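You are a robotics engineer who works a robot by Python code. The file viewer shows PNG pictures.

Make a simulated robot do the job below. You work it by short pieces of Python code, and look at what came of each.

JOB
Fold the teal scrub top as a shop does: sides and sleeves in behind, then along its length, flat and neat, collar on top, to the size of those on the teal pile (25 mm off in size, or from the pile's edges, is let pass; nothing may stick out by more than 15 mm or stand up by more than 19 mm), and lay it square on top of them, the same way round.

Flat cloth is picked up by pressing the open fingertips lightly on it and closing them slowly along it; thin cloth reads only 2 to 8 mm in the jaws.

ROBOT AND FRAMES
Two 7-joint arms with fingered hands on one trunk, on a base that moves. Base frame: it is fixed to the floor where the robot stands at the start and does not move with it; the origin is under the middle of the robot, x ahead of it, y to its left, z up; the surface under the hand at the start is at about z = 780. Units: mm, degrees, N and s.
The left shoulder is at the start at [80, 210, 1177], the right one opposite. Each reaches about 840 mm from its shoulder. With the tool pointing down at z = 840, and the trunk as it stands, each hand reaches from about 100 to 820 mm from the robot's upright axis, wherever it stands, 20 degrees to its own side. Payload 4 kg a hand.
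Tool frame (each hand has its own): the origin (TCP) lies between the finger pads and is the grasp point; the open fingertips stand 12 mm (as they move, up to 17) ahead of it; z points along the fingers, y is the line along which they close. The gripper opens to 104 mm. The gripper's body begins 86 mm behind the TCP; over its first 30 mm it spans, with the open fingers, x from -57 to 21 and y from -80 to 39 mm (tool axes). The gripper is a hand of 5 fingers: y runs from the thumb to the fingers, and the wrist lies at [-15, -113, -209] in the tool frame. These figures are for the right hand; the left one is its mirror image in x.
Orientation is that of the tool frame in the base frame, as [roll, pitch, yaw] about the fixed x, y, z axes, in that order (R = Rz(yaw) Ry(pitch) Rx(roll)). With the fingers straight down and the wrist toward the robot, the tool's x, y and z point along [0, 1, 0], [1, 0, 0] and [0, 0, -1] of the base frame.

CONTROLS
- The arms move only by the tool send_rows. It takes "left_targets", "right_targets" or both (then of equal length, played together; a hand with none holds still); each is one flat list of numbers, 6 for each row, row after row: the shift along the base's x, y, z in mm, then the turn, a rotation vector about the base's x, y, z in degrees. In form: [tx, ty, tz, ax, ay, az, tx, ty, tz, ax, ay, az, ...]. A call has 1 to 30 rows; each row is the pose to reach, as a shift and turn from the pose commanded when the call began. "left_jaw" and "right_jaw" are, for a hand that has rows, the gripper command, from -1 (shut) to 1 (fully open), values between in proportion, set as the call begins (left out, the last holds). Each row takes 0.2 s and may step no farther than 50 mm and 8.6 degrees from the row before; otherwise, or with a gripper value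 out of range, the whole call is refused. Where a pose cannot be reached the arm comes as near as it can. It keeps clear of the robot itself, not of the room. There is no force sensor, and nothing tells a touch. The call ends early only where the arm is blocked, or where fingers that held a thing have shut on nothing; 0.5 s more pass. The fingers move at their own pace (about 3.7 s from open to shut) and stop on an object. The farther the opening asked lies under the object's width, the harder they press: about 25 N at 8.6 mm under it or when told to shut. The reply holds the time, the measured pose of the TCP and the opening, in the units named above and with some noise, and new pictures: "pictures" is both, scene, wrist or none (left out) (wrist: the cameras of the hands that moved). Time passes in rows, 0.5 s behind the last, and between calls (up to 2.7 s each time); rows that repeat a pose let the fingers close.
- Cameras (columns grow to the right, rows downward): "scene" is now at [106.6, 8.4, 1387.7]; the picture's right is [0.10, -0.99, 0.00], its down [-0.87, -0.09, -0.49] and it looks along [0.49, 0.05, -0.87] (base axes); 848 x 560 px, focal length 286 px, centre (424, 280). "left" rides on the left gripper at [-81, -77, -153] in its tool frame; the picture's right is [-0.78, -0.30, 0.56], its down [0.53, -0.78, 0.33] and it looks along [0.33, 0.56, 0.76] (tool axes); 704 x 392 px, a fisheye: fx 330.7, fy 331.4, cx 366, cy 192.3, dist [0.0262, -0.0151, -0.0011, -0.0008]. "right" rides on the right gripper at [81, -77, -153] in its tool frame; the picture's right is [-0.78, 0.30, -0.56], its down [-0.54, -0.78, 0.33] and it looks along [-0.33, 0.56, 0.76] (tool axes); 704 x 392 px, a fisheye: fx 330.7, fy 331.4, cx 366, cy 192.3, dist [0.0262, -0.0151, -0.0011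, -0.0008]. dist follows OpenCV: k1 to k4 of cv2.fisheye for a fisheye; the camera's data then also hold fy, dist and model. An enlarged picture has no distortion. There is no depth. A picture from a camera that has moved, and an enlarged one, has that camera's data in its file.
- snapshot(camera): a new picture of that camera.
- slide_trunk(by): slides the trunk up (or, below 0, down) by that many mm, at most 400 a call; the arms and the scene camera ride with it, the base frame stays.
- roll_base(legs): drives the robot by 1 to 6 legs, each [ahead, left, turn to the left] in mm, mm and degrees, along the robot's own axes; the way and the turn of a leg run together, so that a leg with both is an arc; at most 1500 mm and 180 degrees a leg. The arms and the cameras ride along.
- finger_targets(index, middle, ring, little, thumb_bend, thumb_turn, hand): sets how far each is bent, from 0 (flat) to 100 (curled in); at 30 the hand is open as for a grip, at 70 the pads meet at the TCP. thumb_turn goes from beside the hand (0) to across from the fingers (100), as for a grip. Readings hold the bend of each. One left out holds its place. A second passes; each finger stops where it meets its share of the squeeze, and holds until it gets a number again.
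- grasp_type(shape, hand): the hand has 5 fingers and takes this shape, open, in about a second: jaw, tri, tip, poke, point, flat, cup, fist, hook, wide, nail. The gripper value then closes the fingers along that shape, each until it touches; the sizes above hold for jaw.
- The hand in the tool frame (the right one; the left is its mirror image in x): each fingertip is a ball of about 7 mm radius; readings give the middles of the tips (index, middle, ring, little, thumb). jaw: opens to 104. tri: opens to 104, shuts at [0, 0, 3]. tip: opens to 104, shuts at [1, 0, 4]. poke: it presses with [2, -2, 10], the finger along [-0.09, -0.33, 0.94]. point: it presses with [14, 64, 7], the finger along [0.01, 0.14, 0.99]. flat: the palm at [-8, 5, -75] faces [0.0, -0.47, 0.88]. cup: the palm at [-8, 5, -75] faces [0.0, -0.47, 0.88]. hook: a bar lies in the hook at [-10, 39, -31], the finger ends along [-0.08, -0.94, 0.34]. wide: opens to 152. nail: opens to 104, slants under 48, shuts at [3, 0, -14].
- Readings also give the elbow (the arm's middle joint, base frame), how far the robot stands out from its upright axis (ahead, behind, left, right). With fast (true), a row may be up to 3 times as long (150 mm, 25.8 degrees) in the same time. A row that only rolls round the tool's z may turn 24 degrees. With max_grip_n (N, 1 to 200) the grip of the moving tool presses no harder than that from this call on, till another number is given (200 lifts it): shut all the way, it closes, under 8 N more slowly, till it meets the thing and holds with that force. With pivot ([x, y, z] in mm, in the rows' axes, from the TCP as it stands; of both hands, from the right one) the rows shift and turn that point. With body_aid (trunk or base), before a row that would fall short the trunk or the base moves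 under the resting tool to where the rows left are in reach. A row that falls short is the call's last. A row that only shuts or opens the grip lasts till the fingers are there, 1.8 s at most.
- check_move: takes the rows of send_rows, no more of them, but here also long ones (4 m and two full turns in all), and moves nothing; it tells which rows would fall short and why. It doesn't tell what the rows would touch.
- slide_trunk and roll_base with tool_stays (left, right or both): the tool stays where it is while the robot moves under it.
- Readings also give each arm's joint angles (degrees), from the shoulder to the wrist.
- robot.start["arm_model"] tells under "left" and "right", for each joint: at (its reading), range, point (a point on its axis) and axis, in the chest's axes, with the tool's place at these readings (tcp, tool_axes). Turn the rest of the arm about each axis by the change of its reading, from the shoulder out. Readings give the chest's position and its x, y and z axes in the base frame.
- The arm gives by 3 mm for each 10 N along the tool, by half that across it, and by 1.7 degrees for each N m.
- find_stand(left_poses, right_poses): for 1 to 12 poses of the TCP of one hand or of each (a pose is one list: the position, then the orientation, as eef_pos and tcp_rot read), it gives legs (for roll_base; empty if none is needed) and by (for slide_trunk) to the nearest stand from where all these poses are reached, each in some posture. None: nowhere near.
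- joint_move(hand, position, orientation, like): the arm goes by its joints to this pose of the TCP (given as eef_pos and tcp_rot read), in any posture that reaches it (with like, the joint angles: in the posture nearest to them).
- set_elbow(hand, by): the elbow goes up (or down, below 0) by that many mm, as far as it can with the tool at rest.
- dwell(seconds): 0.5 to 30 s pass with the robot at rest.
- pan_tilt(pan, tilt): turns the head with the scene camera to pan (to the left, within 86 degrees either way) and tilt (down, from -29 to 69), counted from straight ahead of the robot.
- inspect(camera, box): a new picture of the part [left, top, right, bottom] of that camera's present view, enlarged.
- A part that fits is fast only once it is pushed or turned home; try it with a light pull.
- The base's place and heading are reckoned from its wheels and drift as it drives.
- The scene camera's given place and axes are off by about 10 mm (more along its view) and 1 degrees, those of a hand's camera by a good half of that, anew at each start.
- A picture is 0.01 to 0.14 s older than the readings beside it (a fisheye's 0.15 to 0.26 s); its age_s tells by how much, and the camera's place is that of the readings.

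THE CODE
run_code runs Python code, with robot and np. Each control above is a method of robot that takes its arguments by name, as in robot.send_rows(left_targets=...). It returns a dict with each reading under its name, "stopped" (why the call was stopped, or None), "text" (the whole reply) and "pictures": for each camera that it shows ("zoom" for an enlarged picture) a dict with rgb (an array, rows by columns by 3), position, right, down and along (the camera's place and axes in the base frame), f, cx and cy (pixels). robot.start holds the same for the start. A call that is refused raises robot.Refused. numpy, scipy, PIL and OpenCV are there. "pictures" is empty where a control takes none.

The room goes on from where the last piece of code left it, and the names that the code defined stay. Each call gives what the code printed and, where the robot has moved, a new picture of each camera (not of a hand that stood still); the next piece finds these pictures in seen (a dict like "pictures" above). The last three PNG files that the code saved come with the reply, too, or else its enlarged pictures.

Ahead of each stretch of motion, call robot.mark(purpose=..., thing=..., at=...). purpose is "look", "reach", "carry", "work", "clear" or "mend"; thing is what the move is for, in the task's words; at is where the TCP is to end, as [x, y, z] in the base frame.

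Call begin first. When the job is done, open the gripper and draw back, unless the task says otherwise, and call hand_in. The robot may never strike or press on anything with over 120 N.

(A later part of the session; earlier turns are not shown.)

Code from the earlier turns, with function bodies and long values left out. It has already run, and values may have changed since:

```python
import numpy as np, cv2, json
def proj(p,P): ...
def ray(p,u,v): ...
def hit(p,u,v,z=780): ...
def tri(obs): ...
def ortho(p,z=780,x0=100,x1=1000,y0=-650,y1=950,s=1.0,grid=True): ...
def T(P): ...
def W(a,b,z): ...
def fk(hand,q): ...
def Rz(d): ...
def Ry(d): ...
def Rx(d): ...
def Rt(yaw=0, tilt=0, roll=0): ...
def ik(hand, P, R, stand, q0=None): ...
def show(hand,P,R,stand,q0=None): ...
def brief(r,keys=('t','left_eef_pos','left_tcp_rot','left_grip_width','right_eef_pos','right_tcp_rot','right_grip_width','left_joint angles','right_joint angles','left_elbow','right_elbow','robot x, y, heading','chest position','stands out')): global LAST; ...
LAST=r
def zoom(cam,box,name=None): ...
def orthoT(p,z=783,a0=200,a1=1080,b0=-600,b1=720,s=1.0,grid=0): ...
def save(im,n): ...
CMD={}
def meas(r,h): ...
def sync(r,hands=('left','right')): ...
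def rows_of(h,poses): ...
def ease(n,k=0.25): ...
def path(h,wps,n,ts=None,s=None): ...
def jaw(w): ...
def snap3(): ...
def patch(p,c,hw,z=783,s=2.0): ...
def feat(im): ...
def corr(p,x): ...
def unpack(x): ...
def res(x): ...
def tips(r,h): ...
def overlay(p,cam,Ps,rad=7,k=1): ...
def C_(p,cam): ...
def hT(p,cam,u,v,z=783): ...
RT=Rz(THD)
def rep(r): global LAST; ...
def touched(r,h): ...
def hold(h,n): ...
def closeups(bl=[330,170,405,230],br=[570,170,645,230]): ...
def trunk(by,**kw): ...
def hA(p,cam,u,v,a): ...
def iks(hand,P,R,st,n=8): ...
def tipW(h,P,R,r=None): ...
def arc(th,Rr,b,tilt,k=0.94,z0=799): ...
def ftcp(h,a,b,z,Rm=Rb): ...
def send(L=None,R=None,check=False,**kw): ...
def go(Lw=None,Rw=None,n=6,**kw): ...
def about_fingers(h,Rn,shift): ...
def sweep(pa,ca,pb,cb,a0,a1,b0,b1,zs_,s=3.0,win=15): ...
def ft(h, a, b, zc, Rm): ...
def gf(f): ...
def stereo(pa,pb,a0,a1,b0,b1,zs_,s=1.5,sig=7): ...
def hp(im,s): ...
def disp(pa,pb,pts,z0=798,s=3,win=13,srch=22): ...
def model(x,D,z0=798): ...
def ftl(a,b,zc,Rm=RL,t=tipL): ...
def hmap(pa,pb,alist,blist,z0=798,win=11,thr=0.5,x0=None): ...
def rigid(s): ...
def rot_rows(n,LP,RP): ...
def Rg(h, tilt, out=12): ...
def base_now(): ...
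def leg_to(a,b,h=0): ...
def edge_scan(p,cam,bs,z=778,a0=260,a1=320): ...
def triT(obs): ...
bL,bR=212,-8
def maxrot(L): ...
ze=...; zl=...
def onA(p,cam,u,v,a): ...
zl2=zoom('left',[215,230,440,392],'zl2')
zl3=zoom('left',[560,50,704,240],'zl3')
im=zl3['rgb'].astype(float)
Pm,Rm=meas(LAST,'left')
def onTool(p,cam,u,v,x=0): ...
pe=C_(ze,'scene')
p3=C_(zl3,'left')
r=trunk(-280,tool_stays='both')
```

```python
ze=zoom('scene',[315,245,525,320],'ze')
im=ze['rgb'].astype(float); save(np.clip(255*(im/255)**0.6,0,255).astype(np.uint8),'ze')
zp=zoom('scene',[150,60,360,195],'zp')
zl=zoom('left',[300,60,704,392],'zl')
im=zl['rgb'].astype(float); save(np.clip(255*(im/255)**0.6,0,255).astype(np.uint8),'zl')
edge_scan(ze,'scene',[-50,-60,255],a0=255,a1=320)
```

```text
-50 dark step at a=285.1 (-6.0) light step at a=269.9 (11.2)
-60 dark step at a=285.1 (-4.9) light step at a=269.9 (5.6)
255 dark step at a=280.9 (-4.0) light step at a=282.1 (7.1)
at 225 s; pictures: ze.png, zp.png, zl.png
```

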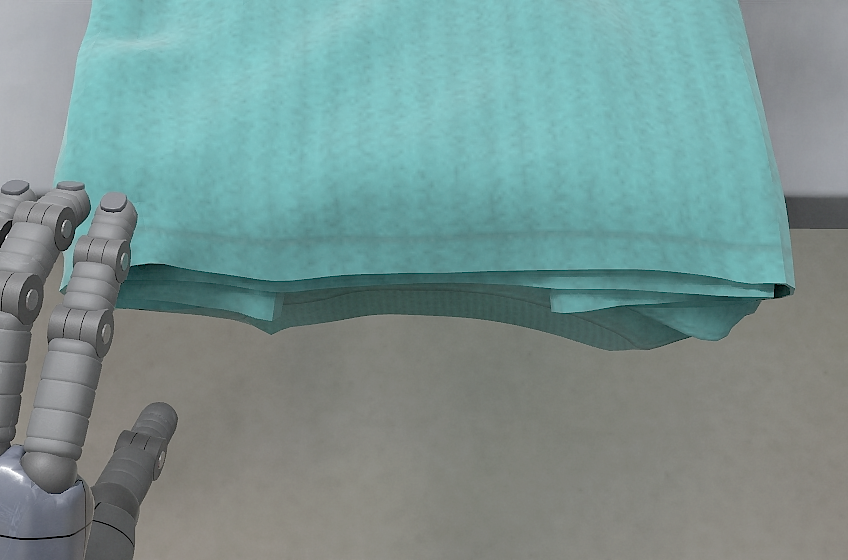

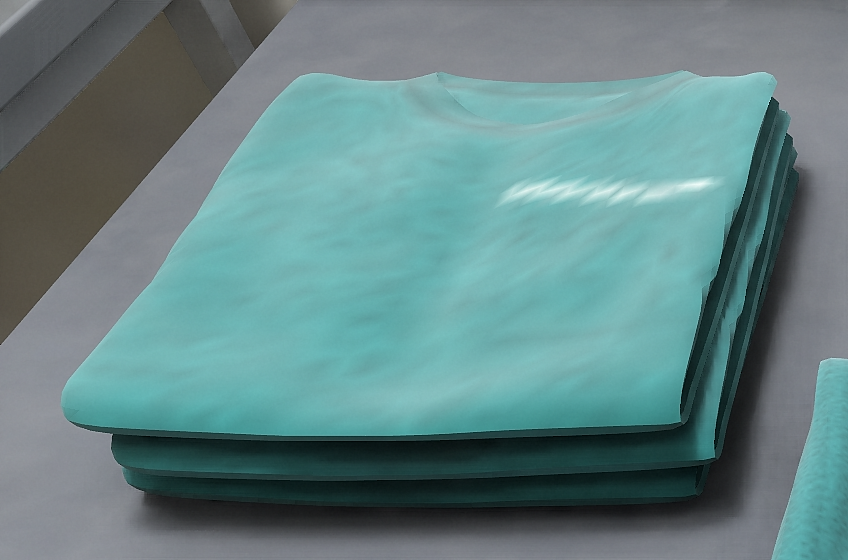

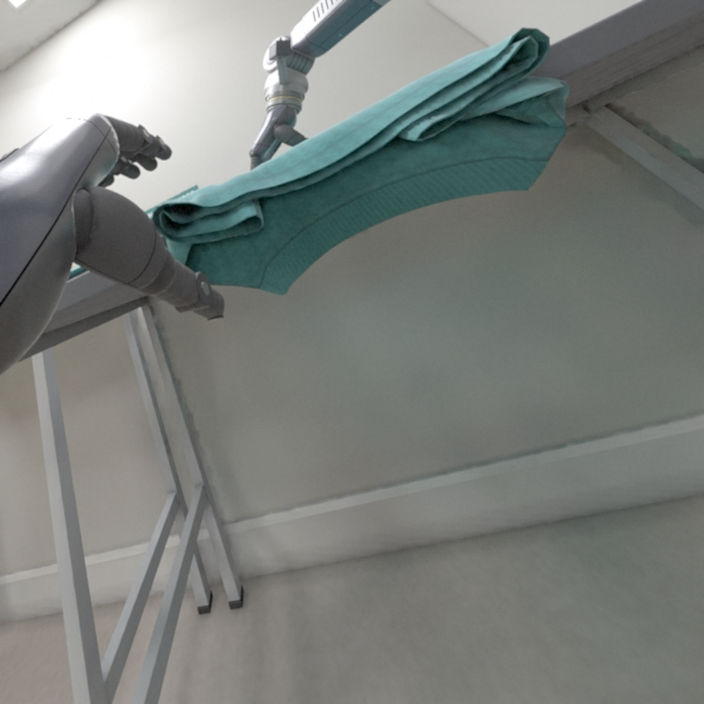

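```python
pe=C_(ze,'scene'); pl=C_(zl,'left')
for nm,o in dict(tipL=[(pe,271,333),(pl,284,295)],tipR=[(pe,612,350),(pl,529,190)],neckR=[(pe,650,349),(pl,547,162)],shR=[(pe,694,337),(pl,566,126)],sleeveR=[(pe,757,308),(pl,567,86)],mid=[(pe,400,315),(pl,372,225)],flapL=[(pe,274,319),(pl,264,228)],flapR=[(pe,551,310),(pl,415,142)],hemR=[(pe,794,291),(pl,549,40)],shL=[(pe,130,309),(pl,215,286)],neckL=[(pe,238,320),(pl,260,289)]).items(): print(nm,triT(o))
ZP_LOW=C_(zp,'scene')
print([hT(ze,'scene',150,264,z_).tolist() for z_ in (780,790,800)],[hT(ze,'scene',700,275,z_).tolist() for z_ in (770,780,790)])
print([onA(zl,'left',195,205,a).tolist() for a in (245,255,265)],[onA(zl,'left',497,48,a).tolist() for a in (245,255,265)])
```

```text
tipL (array([268.8, 172.5, 696.6]), array([0.2, 0.2]))
tipR (array([257.7,  22. , 701.3]), array([0.2, 0.2]))
neckR (array([253.2,   7.8, 711.2]), array([0.3, 0.3]))
shR (array([250.9,  -9.2, 724.5]), array([0.9, 0.9]))
sleeveR (array([254.1, -30.9, 743.8]), array([0.2, 0.2]))
mid (array([262.1, 107.5, 717.9]), array([7.9, 7.9]))
flapL (array([249.8, 163.8, 741.9]), array([1.2, 1.2]))
flapR (array([248.7,  53.6, 751. ]), array([0.4, 0.4]))
hemR (array([245.5, -37.1, 771.2]), array([0.2, 0.2]))
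shL (array([267.8, 222.9, 720.4]), array([7.1, 7.1]))
neckL (array([270.2, 186. , 705.6]), array([0.3, 0.3]))
[[251.7, 207.4, 780.0], [245.3, 204.5, 790.0], [238.9, 201.7, 800.0]] [[253.6, -2.2, 770.0], [247.3, 0.6, 780.0], [241.0, 3.3, 790.0]]
[[245.0, 200.0, 777.7], [255.0, 201.6, 780.4], [265.0, 203.2, 783.0]] [[245.0, -16.7, 781.1], [255.0, -26.7, 783.9], [265.0, -36.8, 786.8]]
at 225 s; pictures: none, as the robot has not moved
```

```python
def th(h,a,b,z,tilt,w=56,out=12):
    Rm=Rg(h,tilt,out); return (np.array([a,b,z])-Rm@np.array([0,-(w/2+8),3.]),Rm)
Lw=[(np.array([210,bL,748]),Rg('left',106)),th('left',248,bL,692,130),th('left',272,bL,694,131),th('left',286,bL,704,131)]
scoop=[th('left',285,bL,720,131),th('left',269,bL,727,131),th('left',256,bL,737,131),th('left',249,bL,747,130),th('left',264,bL,758,128),th('left',275,bL,768,120),th('left',276,bL,775,100)]
L=path('left',Lw,14,ts=[0,.38,.75,.9,1]); print(maxrot(L))
c=send(L+scoop,None,check=True)
if 'every row' in c['text']:
    r=send(L,None,left_jaw=jaw(56))
    zl=zoom('left',[230,130,600,392],'zl')
    im=zl['rgb'].astype(float); save(np.clip(255*(im/255)**0.55,0,255).astype(np.uint8),'zl')
    ze=zoom('scene',[290,240,450,346],'ze')
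    print(r['left_fingertips'])
```

```text
6.0
every row is in reach
t 228.0 stopped: None chest z 930.1 base [-83.2 103.6] 0.9
  left [260.  212.2 729.6] dev [-0.1 -0.4  0.4] [-0.2  0.1 -0.2] w 55.8 q [-3, -11, -8, 72, -9, 106, -5] el [-86. 320. 640.] bend [49.0, 48.0, 48.0, 49.0, 49.0, 100.0]
  right [489.8  76.1 797.6] dev [ 0.7 -0.5  1.8] [-0.1 -0.1 -0. ] w 74.5 q [22, 93, -77, 61, 109, -76, -40] el [ 269. -232.  944.] bend [41.0, 42.0, 46.0, 47.0, 42.0, 99.0]
[[-6.4, 34.8, 4.5], [11.7, 36.4, 4.6], [28.2, 35.6, -0.4], [42.0, 36.3, -11.3], [-0.1, -36.2, 2.5]]
at 228 s; pictures: scene, left, zl.png, ze.png
```

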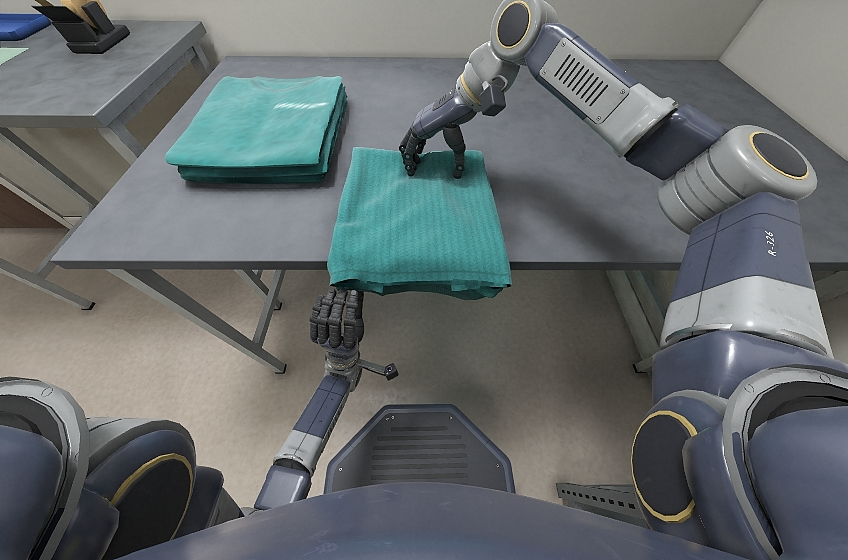

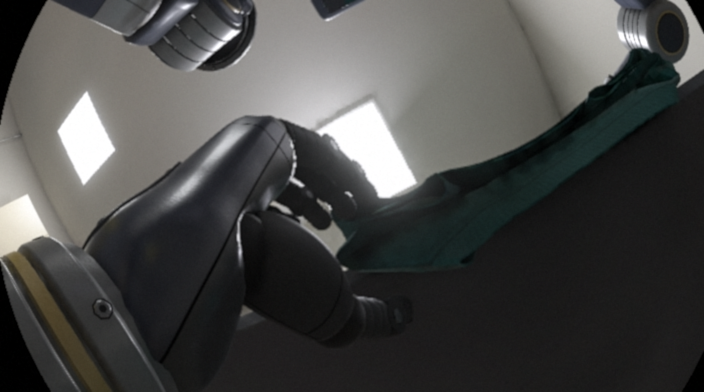

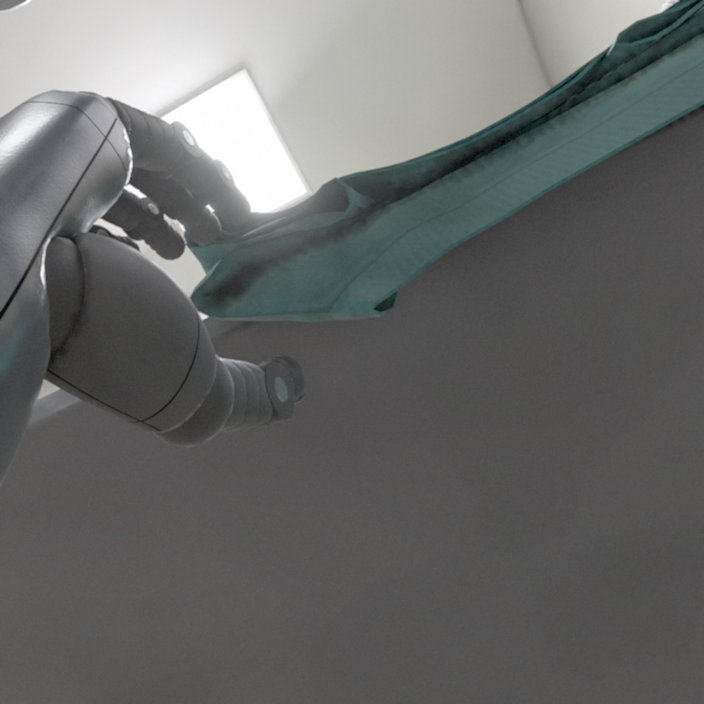

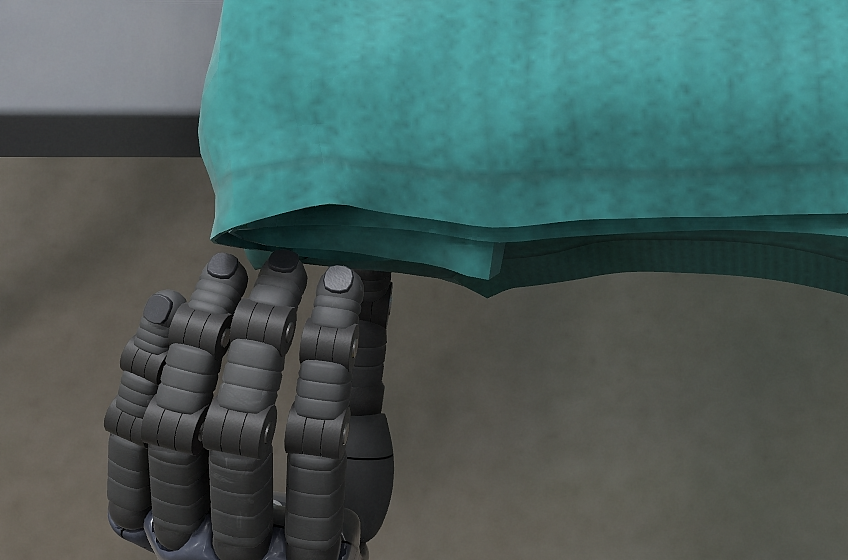

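```python
sc1=[th('left',283,bL,718,131),th('left',269,bL,726,131),th('left',257,bL,736,131),th('left',251,bL,746,130)]
r=send(path('left',sc1,7),None)
def lookL(name='zl',cam='left',box=[230,130,600,392]):
    z=zoom(cam,box); im=z['rgb'].astype(float); save(np.clip(255*(im/255)**0.55,0,255).astype(np.uint8),name); return z
zl=lookL(box=[270,150,520,370])
ze=zoom('scene',[290,240,450,346],'ze')
```

```text
t 230.4 stopped: None chest z 930.1 base [-83.2 103.6] 0.9
  left [225.8 212.8 771.3] dev [ 0.2  0.2 -0.4] [-0.1 -0.2 -0.1] w 55.8 q [-3, -21, -8, 87, -10, 100, -4] el [-134.  322.  657.] bend [49.0, 48.0, 48.0, 49.0, 49.0, 100.0]
  right [489.8  76.1 797.6] dev [ 0.7 -0.5  1.8] [-0.1 -0.1 -0. ] w 74.5 q [22, 93, -77, 61, 109, -76, -40] el [ 269. -232.  944.] bend [41.0, 42.0, 46.0, 47.0, 42.0, 99.0]
at 230 s; pictures: scene, left, zl.png, ze.png
```

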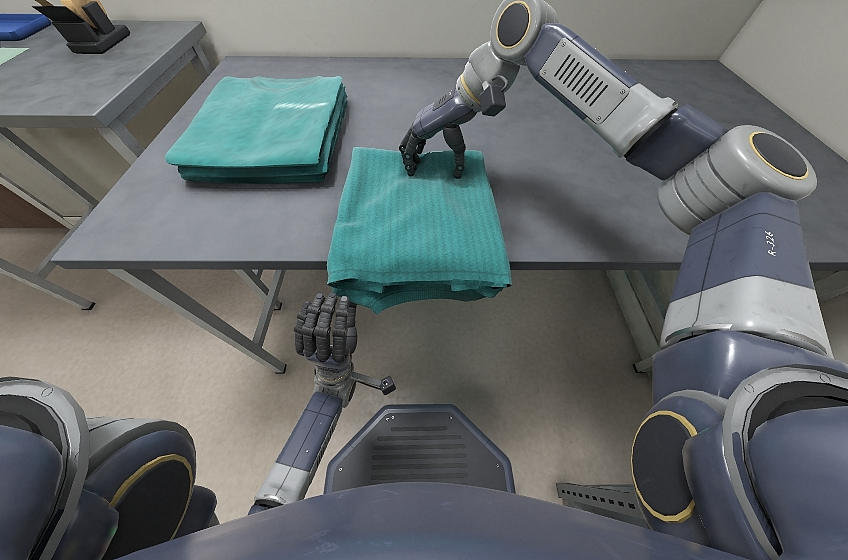

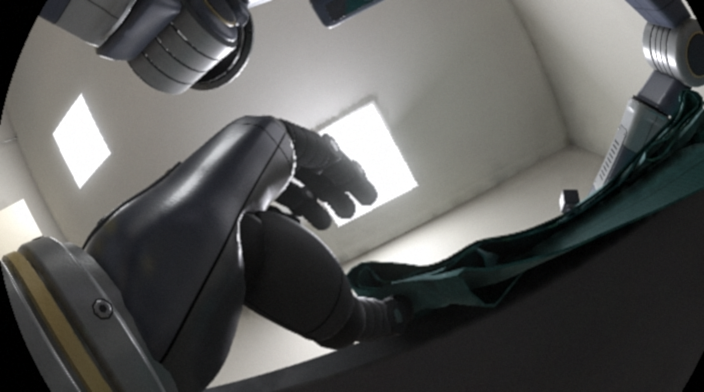

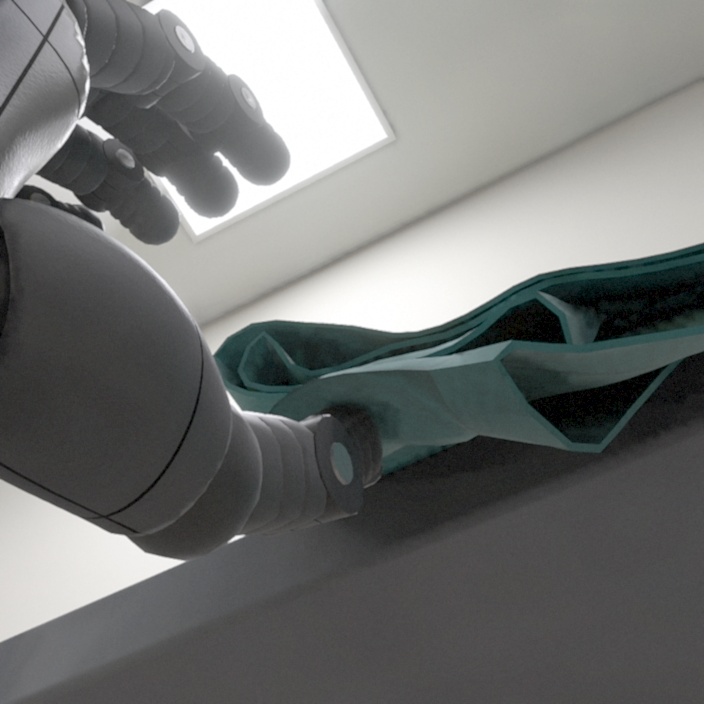

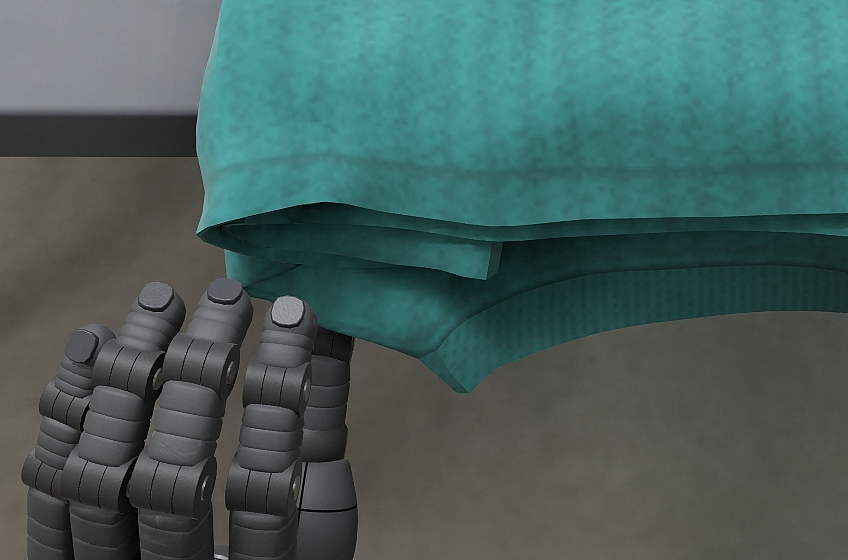

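```python
sc2=[th('left',262,bL,756,127,44),th('left',273,bL,766,118,40),th('left',275.5,bL,772,98,40)]
L=path('left',sc2,8,ts=[0,.28,.6,1]); print(maxrot(L))
r=send(L,None,left_jaw=jaw(40))
zl=lookL(box=[270,150,520,370])
ze=zoom('scene',[290,225,450,331],'ze')
```

```text
7.6
t 232.5 stopped: None chest z 928.6 base [-83.2 103.6] 0.9
  left [268.6 212.7 799.5] dev [-0.1  0.1  0.2] [-0.3  0.1 -0. ] w 40.2 q [-2, -38, -10, 115, -8, 57, 1] el [-209.  324.  705.] bend [55.0, 55.0, 55.0, 55.0, 55.0, 100.0]
  right [489.8  76.1 797.6] dev [ 0.7 -0.5  1.8] [-0.1 -0.1 -0. ] w 74.5 q [22, 94, -77, 61, 109, -76, -40] el [ 269. -232.  943.] bend [41.0, 42.0, 46.0, 47.0, 42.0, 99.0]
at 233 s; pictures: scene, left, zl.png, ze.png
```

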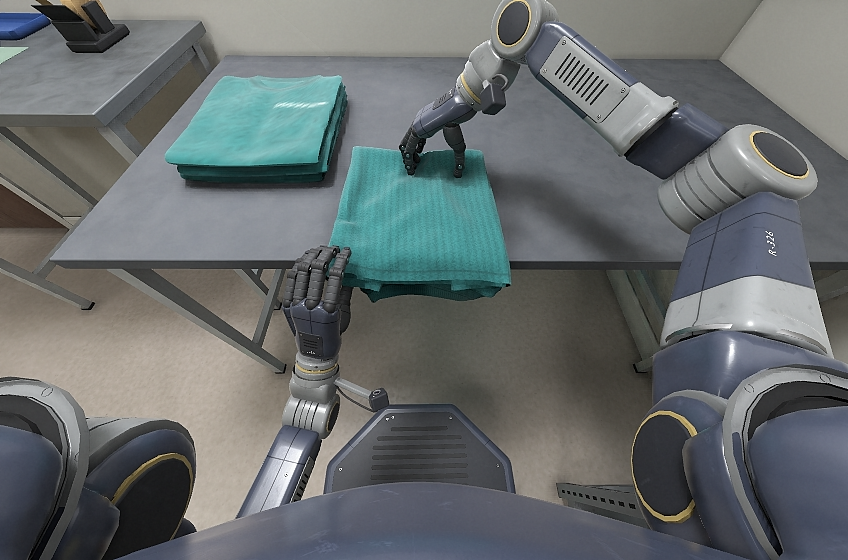

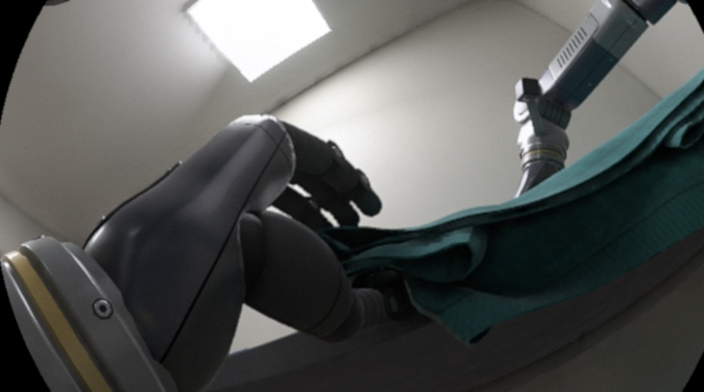

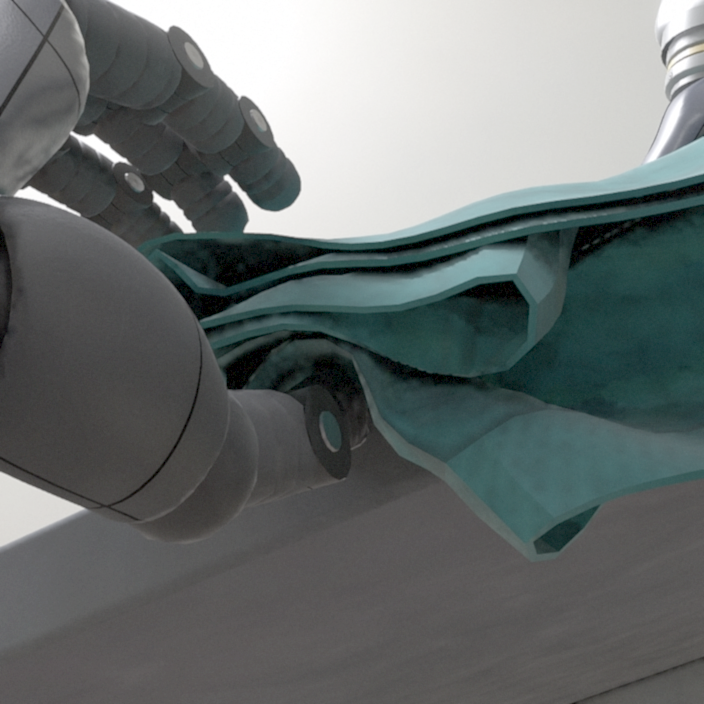

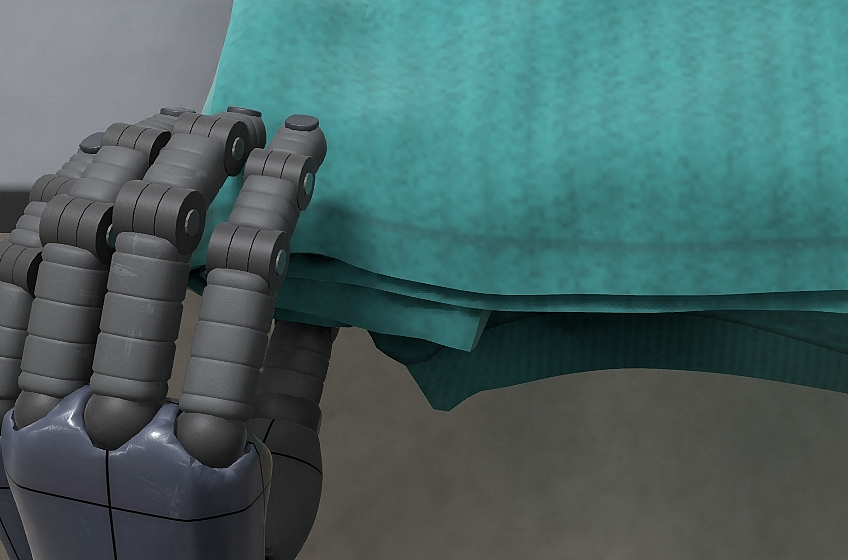

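```python
pe=C_(ze,'scene'); pl=C_(zl,'left')
for nm,o in dict(tipL=[(pe,443,410),(pl,540,558)],neck=[(pe,408,365),(pl,447,463)],sh_a=[(pe,378,350),(pl,385,428)],sh_b=[(pe,368,329),(pl,357,360)],flap=[(pe,472,350),(pl,530,340)],flap2=[(pe,489,311),(pl,522,270)],hem=[(pe,325,255),(pl,250,236)]).items(): print(nm,triT(o))
for nm,(u,v) in dict(arch1=(352,350),arch2=(300,335),arch3=(260,355),arch4=(240,385),inner=(285,372),thumbtop=(335,362),hub=(318,385),flaplow=(290,318),hemtop=(250,236)).items():
    print(nm,[onA(zl,'left',u,v,a)[1:].tolist() for a in (235,245,255,265,275)])
z2=zoom('left',[330,240,440,340]); im=z2['rgb'].astype(float); save(np.clip(255*(im/255)**0.4,0,255).astype(np.uint8),'z2')
z3=zoom('scene',[325,268,385,308]); im=z3['rgb'].astype(float); save(np.clip(255*(im/255)**0.55,0,255).astype(np.uint8),'z3')
```

```text
tipL (array([239.3, 181.4, 724.2]), array([0.2, 0.2]))
neck (array([245.8, 189.5, 741.5]), array([0.6, 0.6]))
sh_a (array([246.1, 196.9, 750.2]), array([0.8, 0.8]))
sh_b (array([246.1, 197.6, 762.7]), array([1., 1.]))
flap (array([244.5, 169.3, 752.8]), array([0.3, 0.3]))
flap2 (array([249.9, 164. , 766.5]), array([1.2, 1.2]))
hem (array([248.4, 206.7, 797.1]), array([2.3, 2.3]))
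arch1 [[194.5, 759.1], [196.6, 764.0], [198.6, 769.0], [200.6, 773.9], [202.7, 778.9]]
arch2 [[201.8, 765.3], [204.5, 770.8], [207.2, 776.3], [209.8, 781.8], [212.5, 787.3]]
arch3 [[209.3, 765.1], [212.7, 770.6], [216.0, 776.1], [219.3, 781.5], [222.7, 787.0]]
arch4 [[214.0, 761.7], [217.7, 766.9], [221.5, 772.1], [225.2, 777.3], [229.0, 782.5]]
inner [[206.0, 760.5], [209.1, 765.5], [212.1, 770.6], [215.2, 775.7], [218.2, 780.8]]
thumbtop [[197.7, 758.4], [200.1, 763.3], [202.4, 768.2], [204.7, 773.1], [207.0, 778.0]]
hub [[201.5, 756.1], [204.1, 760.8], [206.8, 765.5], [209.4, 770.2], [212.1, 774.9]]
flaplow [[202.6, 768.9], [205.3, 774.7], [208.0, 780.5], [210.8, 786.4], [213.5, 792.2]]
hemtop [[205.1, 787.7], [208.1, 795.2], [211.1, 802.7], [214.0, 810.2], [217.0, 817.7]]
at 235 s; pictures: z2.png, z3.png
```

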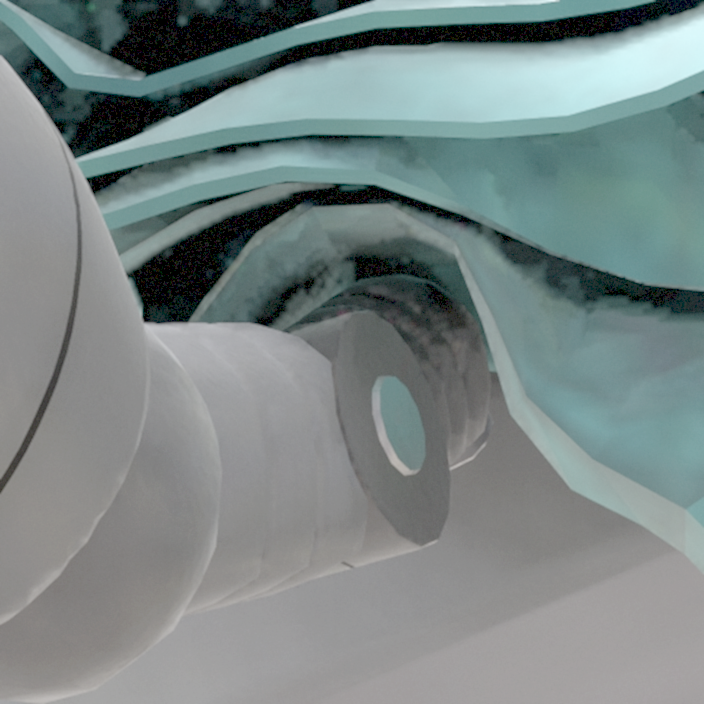

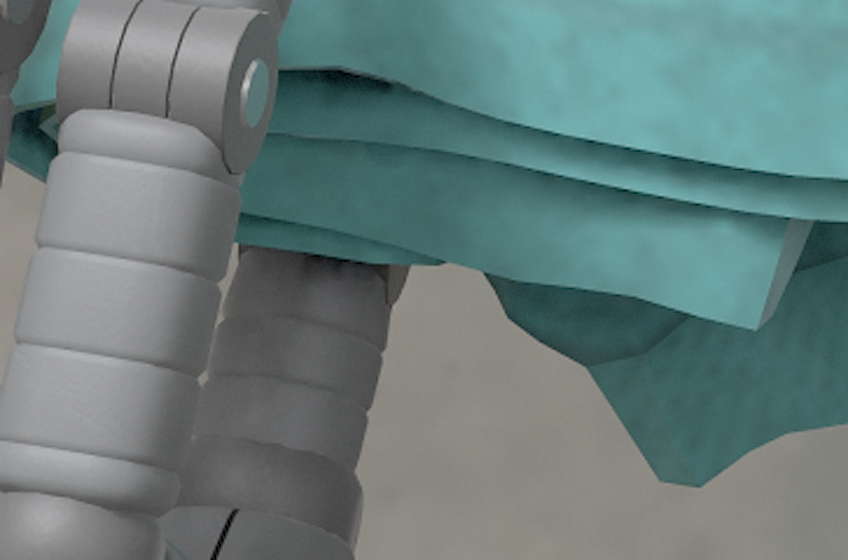

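```python
z4=zoom('scene',[300,135,470,300],'z4')
z5=zoom('right',[0,0,330,260],'z5')
hmap(C_(z4,'scene'),C_(z5,'right'),range(480,270,-15),range(235,60,-15))
z6=zoom('left',[200,290,420,392]); im=z6['rgb'].astype(float); save(np.clip(255*(im/255)**0.45,0,255).astype(np.uint8),'z6')
```

```text
offset [ 5.6 -5.7 -0.1] 140 cams [  17.  102. 1145.] [397.  15. 954.]
       235  220  205  190  175  160  145  130  115  100   85   70
 480     .    .    .  804  800  799    .    .    .    .  798  800
 465     .    .    .  801  800  800    .    .    .  796  797    .
 450     .    .    .  800  799  801  804    .  797  797  798  806
 435     .    .    .  800  799    .  805  799  798  798    .  808
 420     .    .    .  800    .  806    .  799  798  798    .  808
 405     .    .  801  800    .  805    .  799  798  799    .    .
 390     .    .  803  807    .  804    .  799  799  800  801    .
 375   815    .  803    .  790  803  801  801  801  800  800    .
 360     .    .  802    .    .  802  802  802  801  799  799    .
 345   819    .  802    .  803  803  804    .  799  798  799    .
 330     .    .    .  802  803  803    .  800  799  798  799  801
 315     .    .    .  802  803  804  800  799  799  799  800  801
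 300     .    .    .  808  803  803  800  800  800  801  800  801
 285     .    .    .    .  803    .  799    .    .    .    .    .
at 235 s; pictures: z4.png, z5.png, z6.png
```

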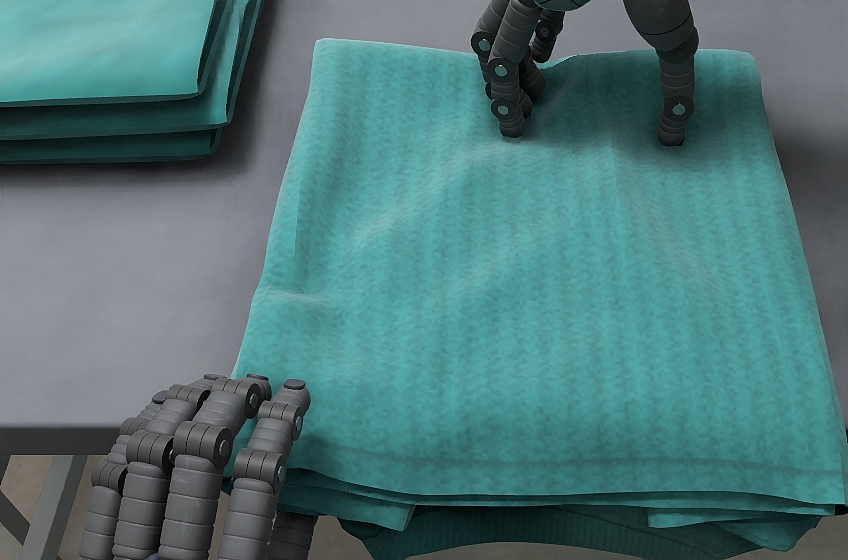

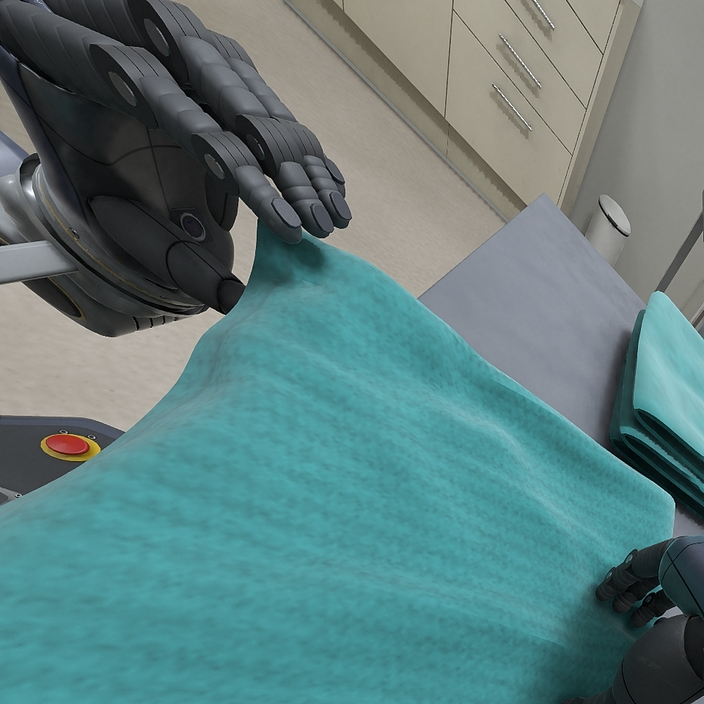

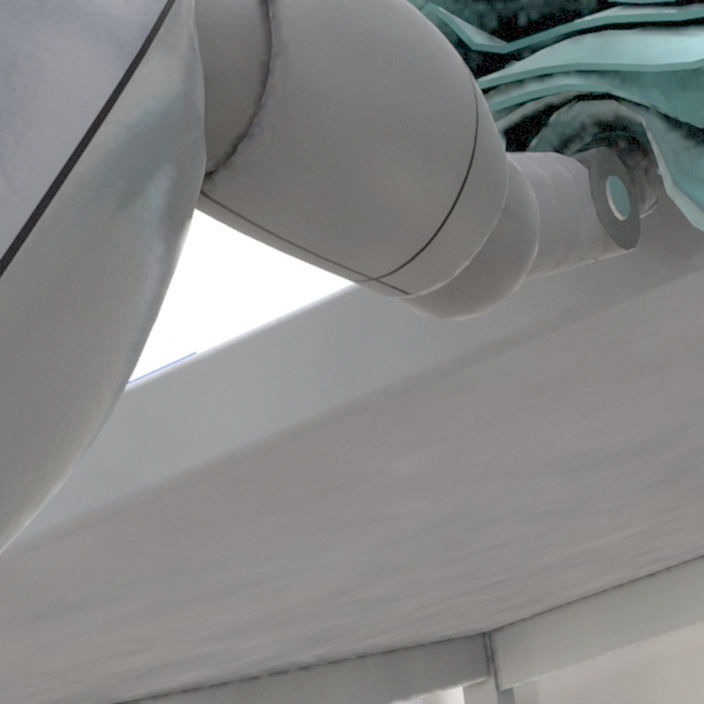

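```python
r=send(path('left',[th('left',263.5,bL,772,86,40)],4),None)
zl=lookL(box=[270,150,520,370])
z3=zoom('scene',[310,255,400,315]); im=z3['rgb'].astype(float); save(np.clip(255*(im/255)**0.55,0,255).astype(np.uint8),'z3')
```

```text
t 236.1 stopped: None chest z 928.5 base [-83.2 103.6] 0.9
  left [263.1 213.1 800.1] dev [ 0.6  0.5 -0. ] [-0.  -0.2 -0. ] w 40.2 q [-3, -47, -11, 125, -8, 44, 1] el [-240.  327.  737.] bend [55.0, 55.0, 55.0, 55.0, 55.0, 100.0]
  right [489.8  76.1 797.6] dev [ 0.7 -0.5  1.8] [-0.1 -0.1 -0. ] w 74.5 q [22, 94, -77, 61, 109, -76, -40] el [ 269. -232.  943.] bend [41.0, 42.0, 46.0, 47.0, 42.0, 99.0]
at 236 s; pictures: scene, left, zl.png, z3.png
```

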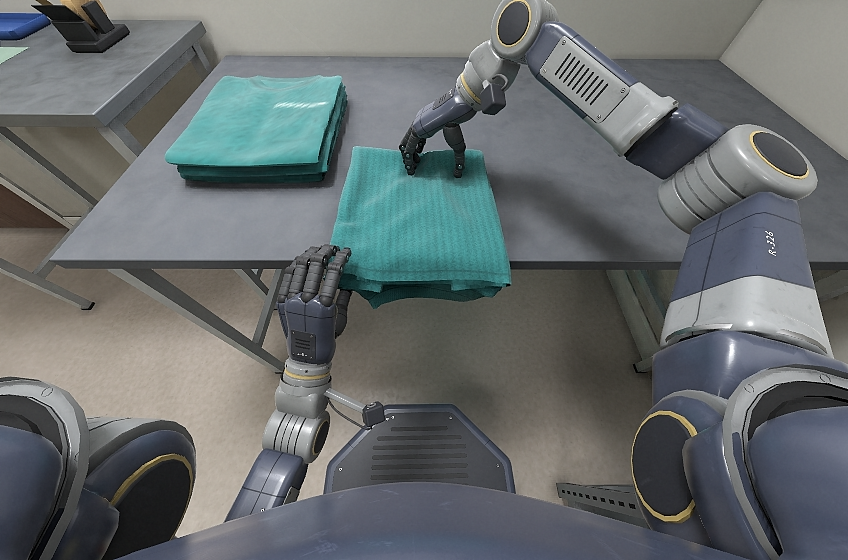

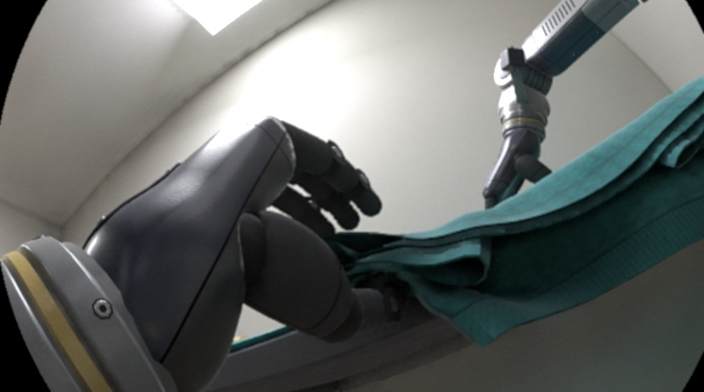

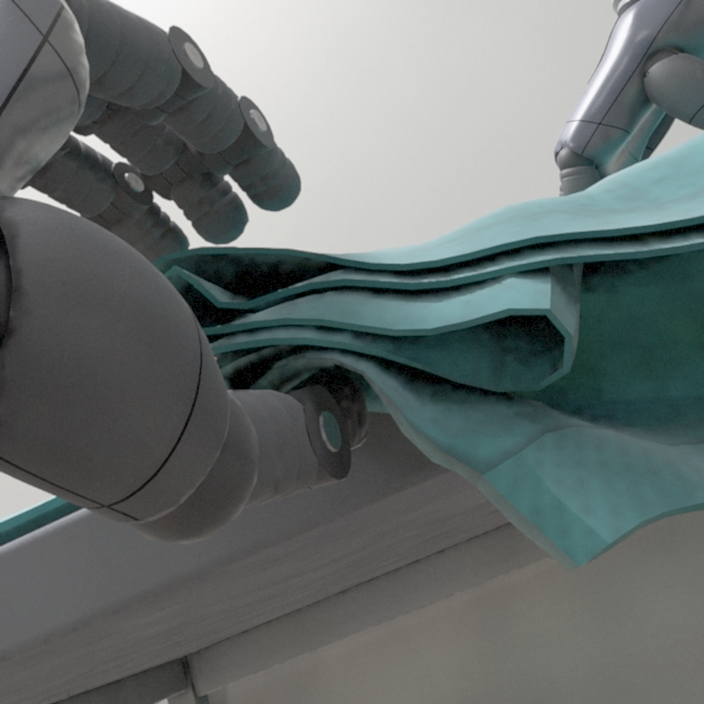

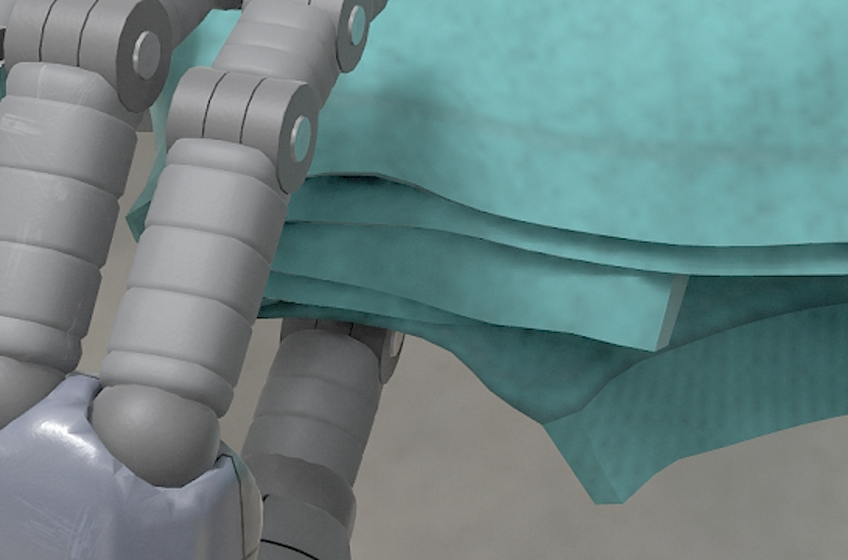

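```python
def curve_tri(pa,pt,pb,poly):
    poly=np.array(poly,float); t=np.linspace(0,len(poly)-1,120); U=np.interp(t,range(len(poly)),poly[:,0]); V=np.interp(t,range(len(poly)),poly[:,1])
    best=None
    oa=np.array(pa['position']); da=ray(pa,*pt); ob=np.array(pb['position'])
    for u,v in zip(U,V):
        db=ray(pb,u,v); n=np.cross(da,db); d=abs((ob-oa)@n)/np.linalg.norm(n)
        if best is None or d<best[0]: best=(d,u,v)
    X,res=triT([(pa,*pt),(pb,best[1],best[2])]); return X.tolist(),res[0],(round(best[1]),round(best[2]))
pe=C_(z3,'scene'); pl=C_(zl,'left')
top=[(160,262),(190,250),(240,247),(290,250),(340,260),(400,268),(450,260),(520,243)]
sec=[(180,270),(215,297),(240,306),(290,288),(340,280),(400,286),(450,281),(500,263)]
fl1=[(210,331),(260,320),(310,315),(360,326),(420,333),(480,320),(540,312)]
fl2=[(215,355),(260,340),(310,335),(360,343),(420,368),(480,388),(540,388)]
sho=[(250,388),(275,368),(320,358),(360,368),(390,410),(420,450),(475,478)]
for nm,pts,poly in (('top',[(320,176),(375,176),(450,200)],top),('sec',[(310,222),(400,225)],sec),('fl1',[(290,274),(380,292)],fl1),('fl2',[(290,302),(380,315)],fl2),('sho',[(290,318),(370,326),(450,352)],sho)):
    print(nm,[curve_tri(pe,p,pl,poly) for p in pts])
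print(triT([(pe,608,503),(pl,578,568)]),triT([(pe,543,424),(pl,476,478)]))
Pm,Rm=meas(LAST,'left'); print([(Pm+Rm@np.array(t)).round(1).tolist() for t in LAST['left_fingertips']])
```

```text
top [([244.6, 213.5, 802.2], np.float64(0.1), (237, 247)), ([247.0, 206.1, 798.6], np.float64(0.1), (278, 249)), ([247.3, 196.0, 791.5], np.float64(0.1), (334, 259))]
sec [([243.4, 217.5, 790.8], np.float64(0.1), (234, 304)), ([244.5, 204.1, 788.5], np.float64(0.1), (299, 287))]
fl1 [([237.3, 220.9, 785.4], np.float64(0.0), (215, 330)), ([236.3, 207.5, 781.5], np.float64(0.1), (283, 318))]
fl2 [([235.1, 221.8, 780.3], np.float64(0.1), (215, 355)), ([234.4, 208.1, 777.4], np.float64(0.0), (283, 338))]
sho [([237.2, 221.0, 773.2], np.float64(2.8), (250, 388)), ([235.0, 210.8, 773.1], np.float64(0.0), (280, 367)), ([233.2, 198.7, 767.8], np.float64(0.1), (349, 365))]
(array([225.4, 178.3, 728.9]), array([0.7, 0.7])) (array([232.7, 187. , 744.2]), array([0., 0.]))
[[267.7, 206.6, 826.8], [270.9, 223.4, 826.0], [270.2, 240.9, 827.1], [262.5, 257.5, 828.8], [264.0, 213.2, 772.2]]
at 236 s; pictures: none, as the robot has not moved
```

```python
robot.mark(purpose='reach',thing='teal scrub top: grip the left shoulder corner with the hem',at=W(257,bL,787).round(0).tolist())
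L=path('left',[th('left',259,bL,773,85,26),th('left',259,bL,776,85,6)],7,ts=[0,.45,1])
r=send(L+[L[-1]]*1,None,left_jaw=-1)
zl=lookL(box=[270,130,520,350])
z3=zoom('scene',[300,225,450,325],'z3')
Pm,Rm=meas(LAST,'left'); print([(Pm+Rm@np.array(t)).round(1).tolist() for t in LAST['left_fingertips']])
```

```text
t 238.6 stopped: None chest z 928.6 base [-83.2 103.6] 0.9
  left [257.1 213.  787.4] dev [0.  0.3 0.2] [-0.  -0.2 -0. ] w 0.0 q [-3, -48, -11, 124, -8, 46, 1] el [-245.  328.  743.] bend [68.0, 70.0, 72.0, 72.0, 70.0, 100.0]
  right [489.6  76.  797.6] dev [ 0.6 -0.6  1.8] [-0.1 -0.1 -0. ] w 74.5 q [22, 94, -77, 61, 109, -76, -40] el [ 269. -232.  943.] bend [41.0, 42.0, 46.0, 47.0, 42.0, 99.0]
[[261.3, 206.0, 793.6], [264.6, 223.1, 791.7], [262.8, 240.7, 788.2], [253.8, 255.6, 790.2], [259.9, 211.0, 770.4]]
at 239 s; pictures: scene, left, zl.png, z3.png
```

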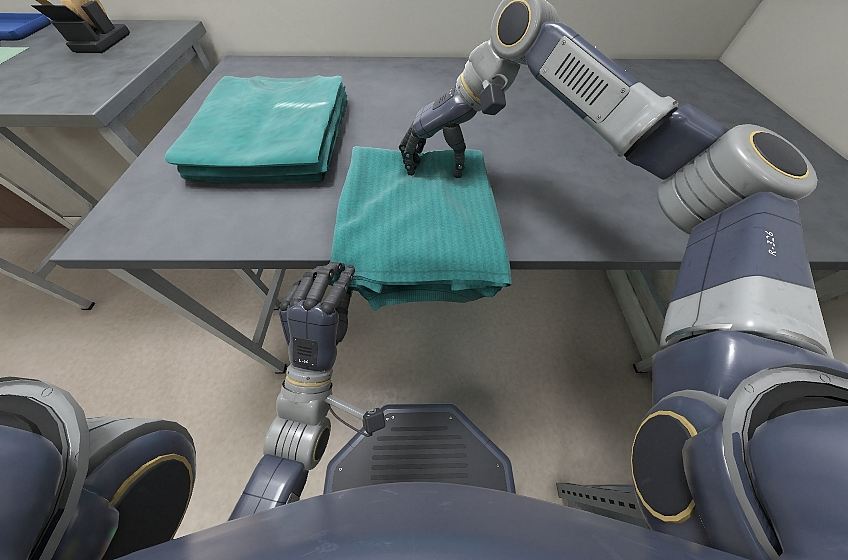

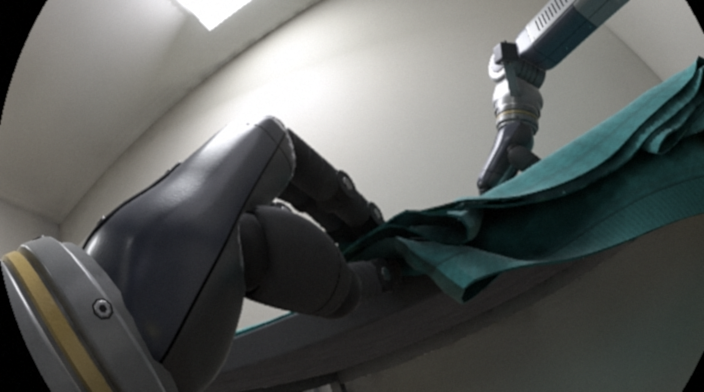

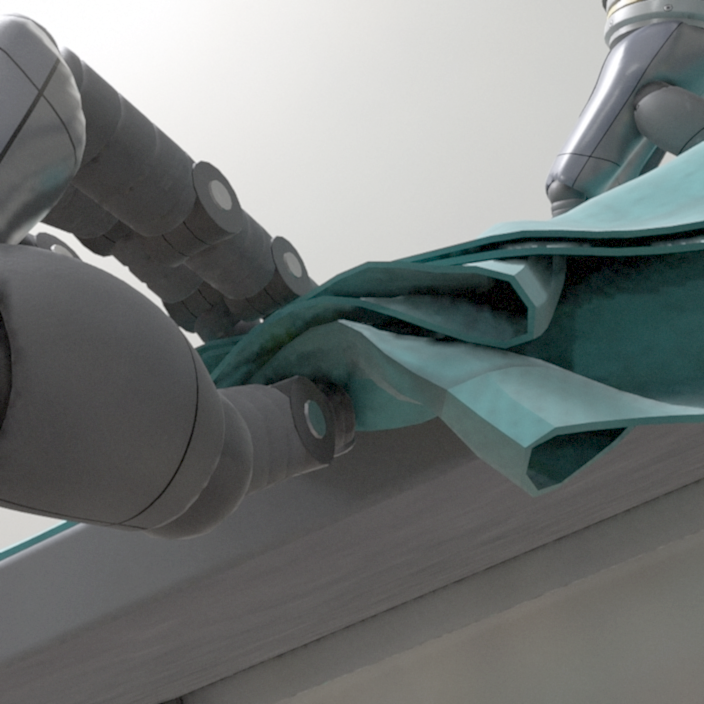

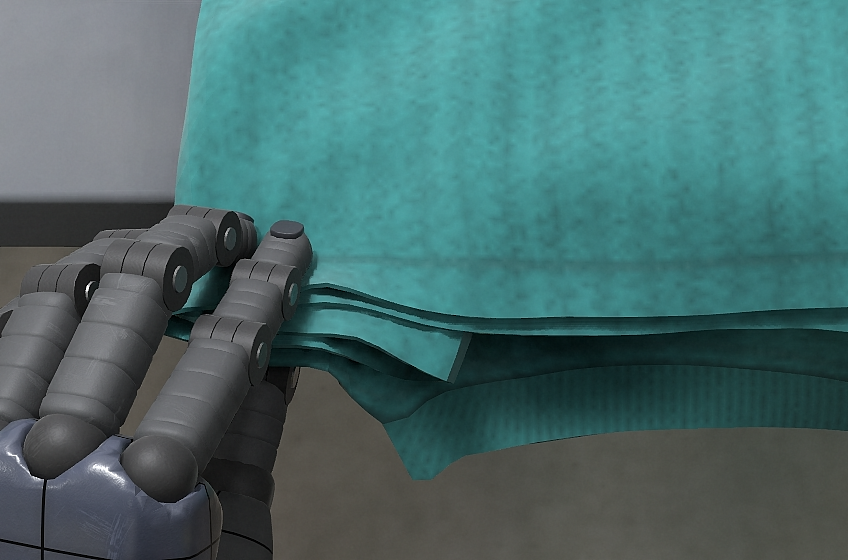

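```python
bR=-2
Rw=[(CMD['right'][0]+[-2,-3,30],CMD['right'][1]),(np.array([470,-50,862]),Rz(28)@Rg('right',12,6)),(np.array([435,-95,866]),Rz(4)@Rg('right',45)),(np.array([385,-100,866]),Rg('right',80)),(np.array([292,-100,840]),Rg('right',100)),(np.array([218,-70,792]),Rg('right',108)),(np.array([196,-15,742]),Rg('right',119)),th('right',232,bR,696,127)]
tsR=[0,.05,.27,.46,.65,.77,.85,.93,1]
R=path('right',Rw,30,ts=tsR); print(maxrot(R))
q=LAST['right_joint angles']; st=(-83.2,103.6,0.9,928.6)
for P,Rm in R[1::2]:
    q,e,el=ik('right',P,Rm,st,q); print(P.round(0),'%.1f'%e,q.round(0),el.round(0),(P+Rm@np.array([-15,-113,-209])).round(0))
c=send(None,R,check=True); print(c['text'])
```

```text
9.7
[488.  76. 812.] 0.0 [ 22.  95. -76.  60. 110. -77. -40.] [ 270. -230.  950.] [ 483.  -31. 1025.]
[486.  70. 831.] 0.0 [ 24.  96. -75.  63. 110. -76. -35.] [ 264. -241.  958.] [ 472.  -40. 1041.]
[482.  37. 846.] 0.0 [ 35.  97. -74.  75. 106. -68. -18.] [ 233. -290.  960.] [ 433.  -82. 1047.]
[476. -22. 858.] 0.0 [ 49.  97. -74.  88. 100. -61.   1.] [ 180. -342.  962.] [ 384. -137. 1045.]
[467. -59. 863.] 0.0 [ 61.  95. -73. 101.  87. -53.  21.] [ 131. -374.  950.] [ 331. -163. 1028.]
[452. -82. 865.] 0.0 [ 71.  82. -72. 116.  61. -47.  36.] [  82. -390.  881.] [ 269. -177.  983.]
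[435. -95. 866.] 0.0 [ 76.  60. -74. 128.  31. -47.  44.] [  44. -359.  773.] [ 218. -169.  929.]
[418. -98. 866.] 0.0 [ 90.  40. -87. 132.  13. -29.  36.] [ -20. -299.  699.] [ 190. -166.  870.]
[ 395. -100.  866.] 0.0 [ 105.   45. -113.  130.  -75.  -19.  115.] [ -73. -311.  720.] [ 172. -160.  810.]
[ 351. -100.  859.] 0.0 [ 104.   58. -132.  126. -112.  -52.  145.] [ -75. -358.  783.] [ 147. -158.  750.]
[278. -98. 834.] 18.4 [ 105.   60. -145.  116. -132.  -77.  152.] [ -79. -362.  791.] [ 103. -157.  683.]
[211. -60. 782.] 64.8 [ 105.   44. -145.   95. -155.  -95.  159.] [ -67. -316.  724.] [  61. -118.  606.]
[196. -14. 741.] 52.7 [  77.   33. -145.   79. -150. -113.  134.] [  30. -279.  685.] [ 76. -73. 544.]
[201.  -4. 727.] 35.2 [  80.   30. -145.   76. -154. -113.  135.] [  18. -268.  677.] [ 99. -62. 520.]
[208.  -3. 723.] 24.1 [  82.   29. -145.   75. -156. -113.  136.] [  12. -265.  674.] [115. -61. 512.]
right hand would fall short: row 26, 27, 28, 29, 30 (row 26: the arm would meet the robot's body; short by 20.0 mm and 4.0 degrees; another posture of the arm reaches the last pose; with body_aid the robot looks for a place from which the rows are in reach)
right hand would fall short: row 26, 27, 28, 29, 30 (row 26: the arm would meet the robot's body; short by 20.0 mm and 4.0 degrees; another posture of the arm reaches the last pose; with body_aid the robot looks for a place from which the rows are in reach)
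right fingertips at the last pose, as now bent (base frame): [[165.0, 81.0, 760.0], [174.0, 67.0, 762.0], [184.0, 53.0, 758.0], [186.0, 36.0, 751.0], [216.0, 98.0, 690.0]]
at 242 s; pictures: scene
```

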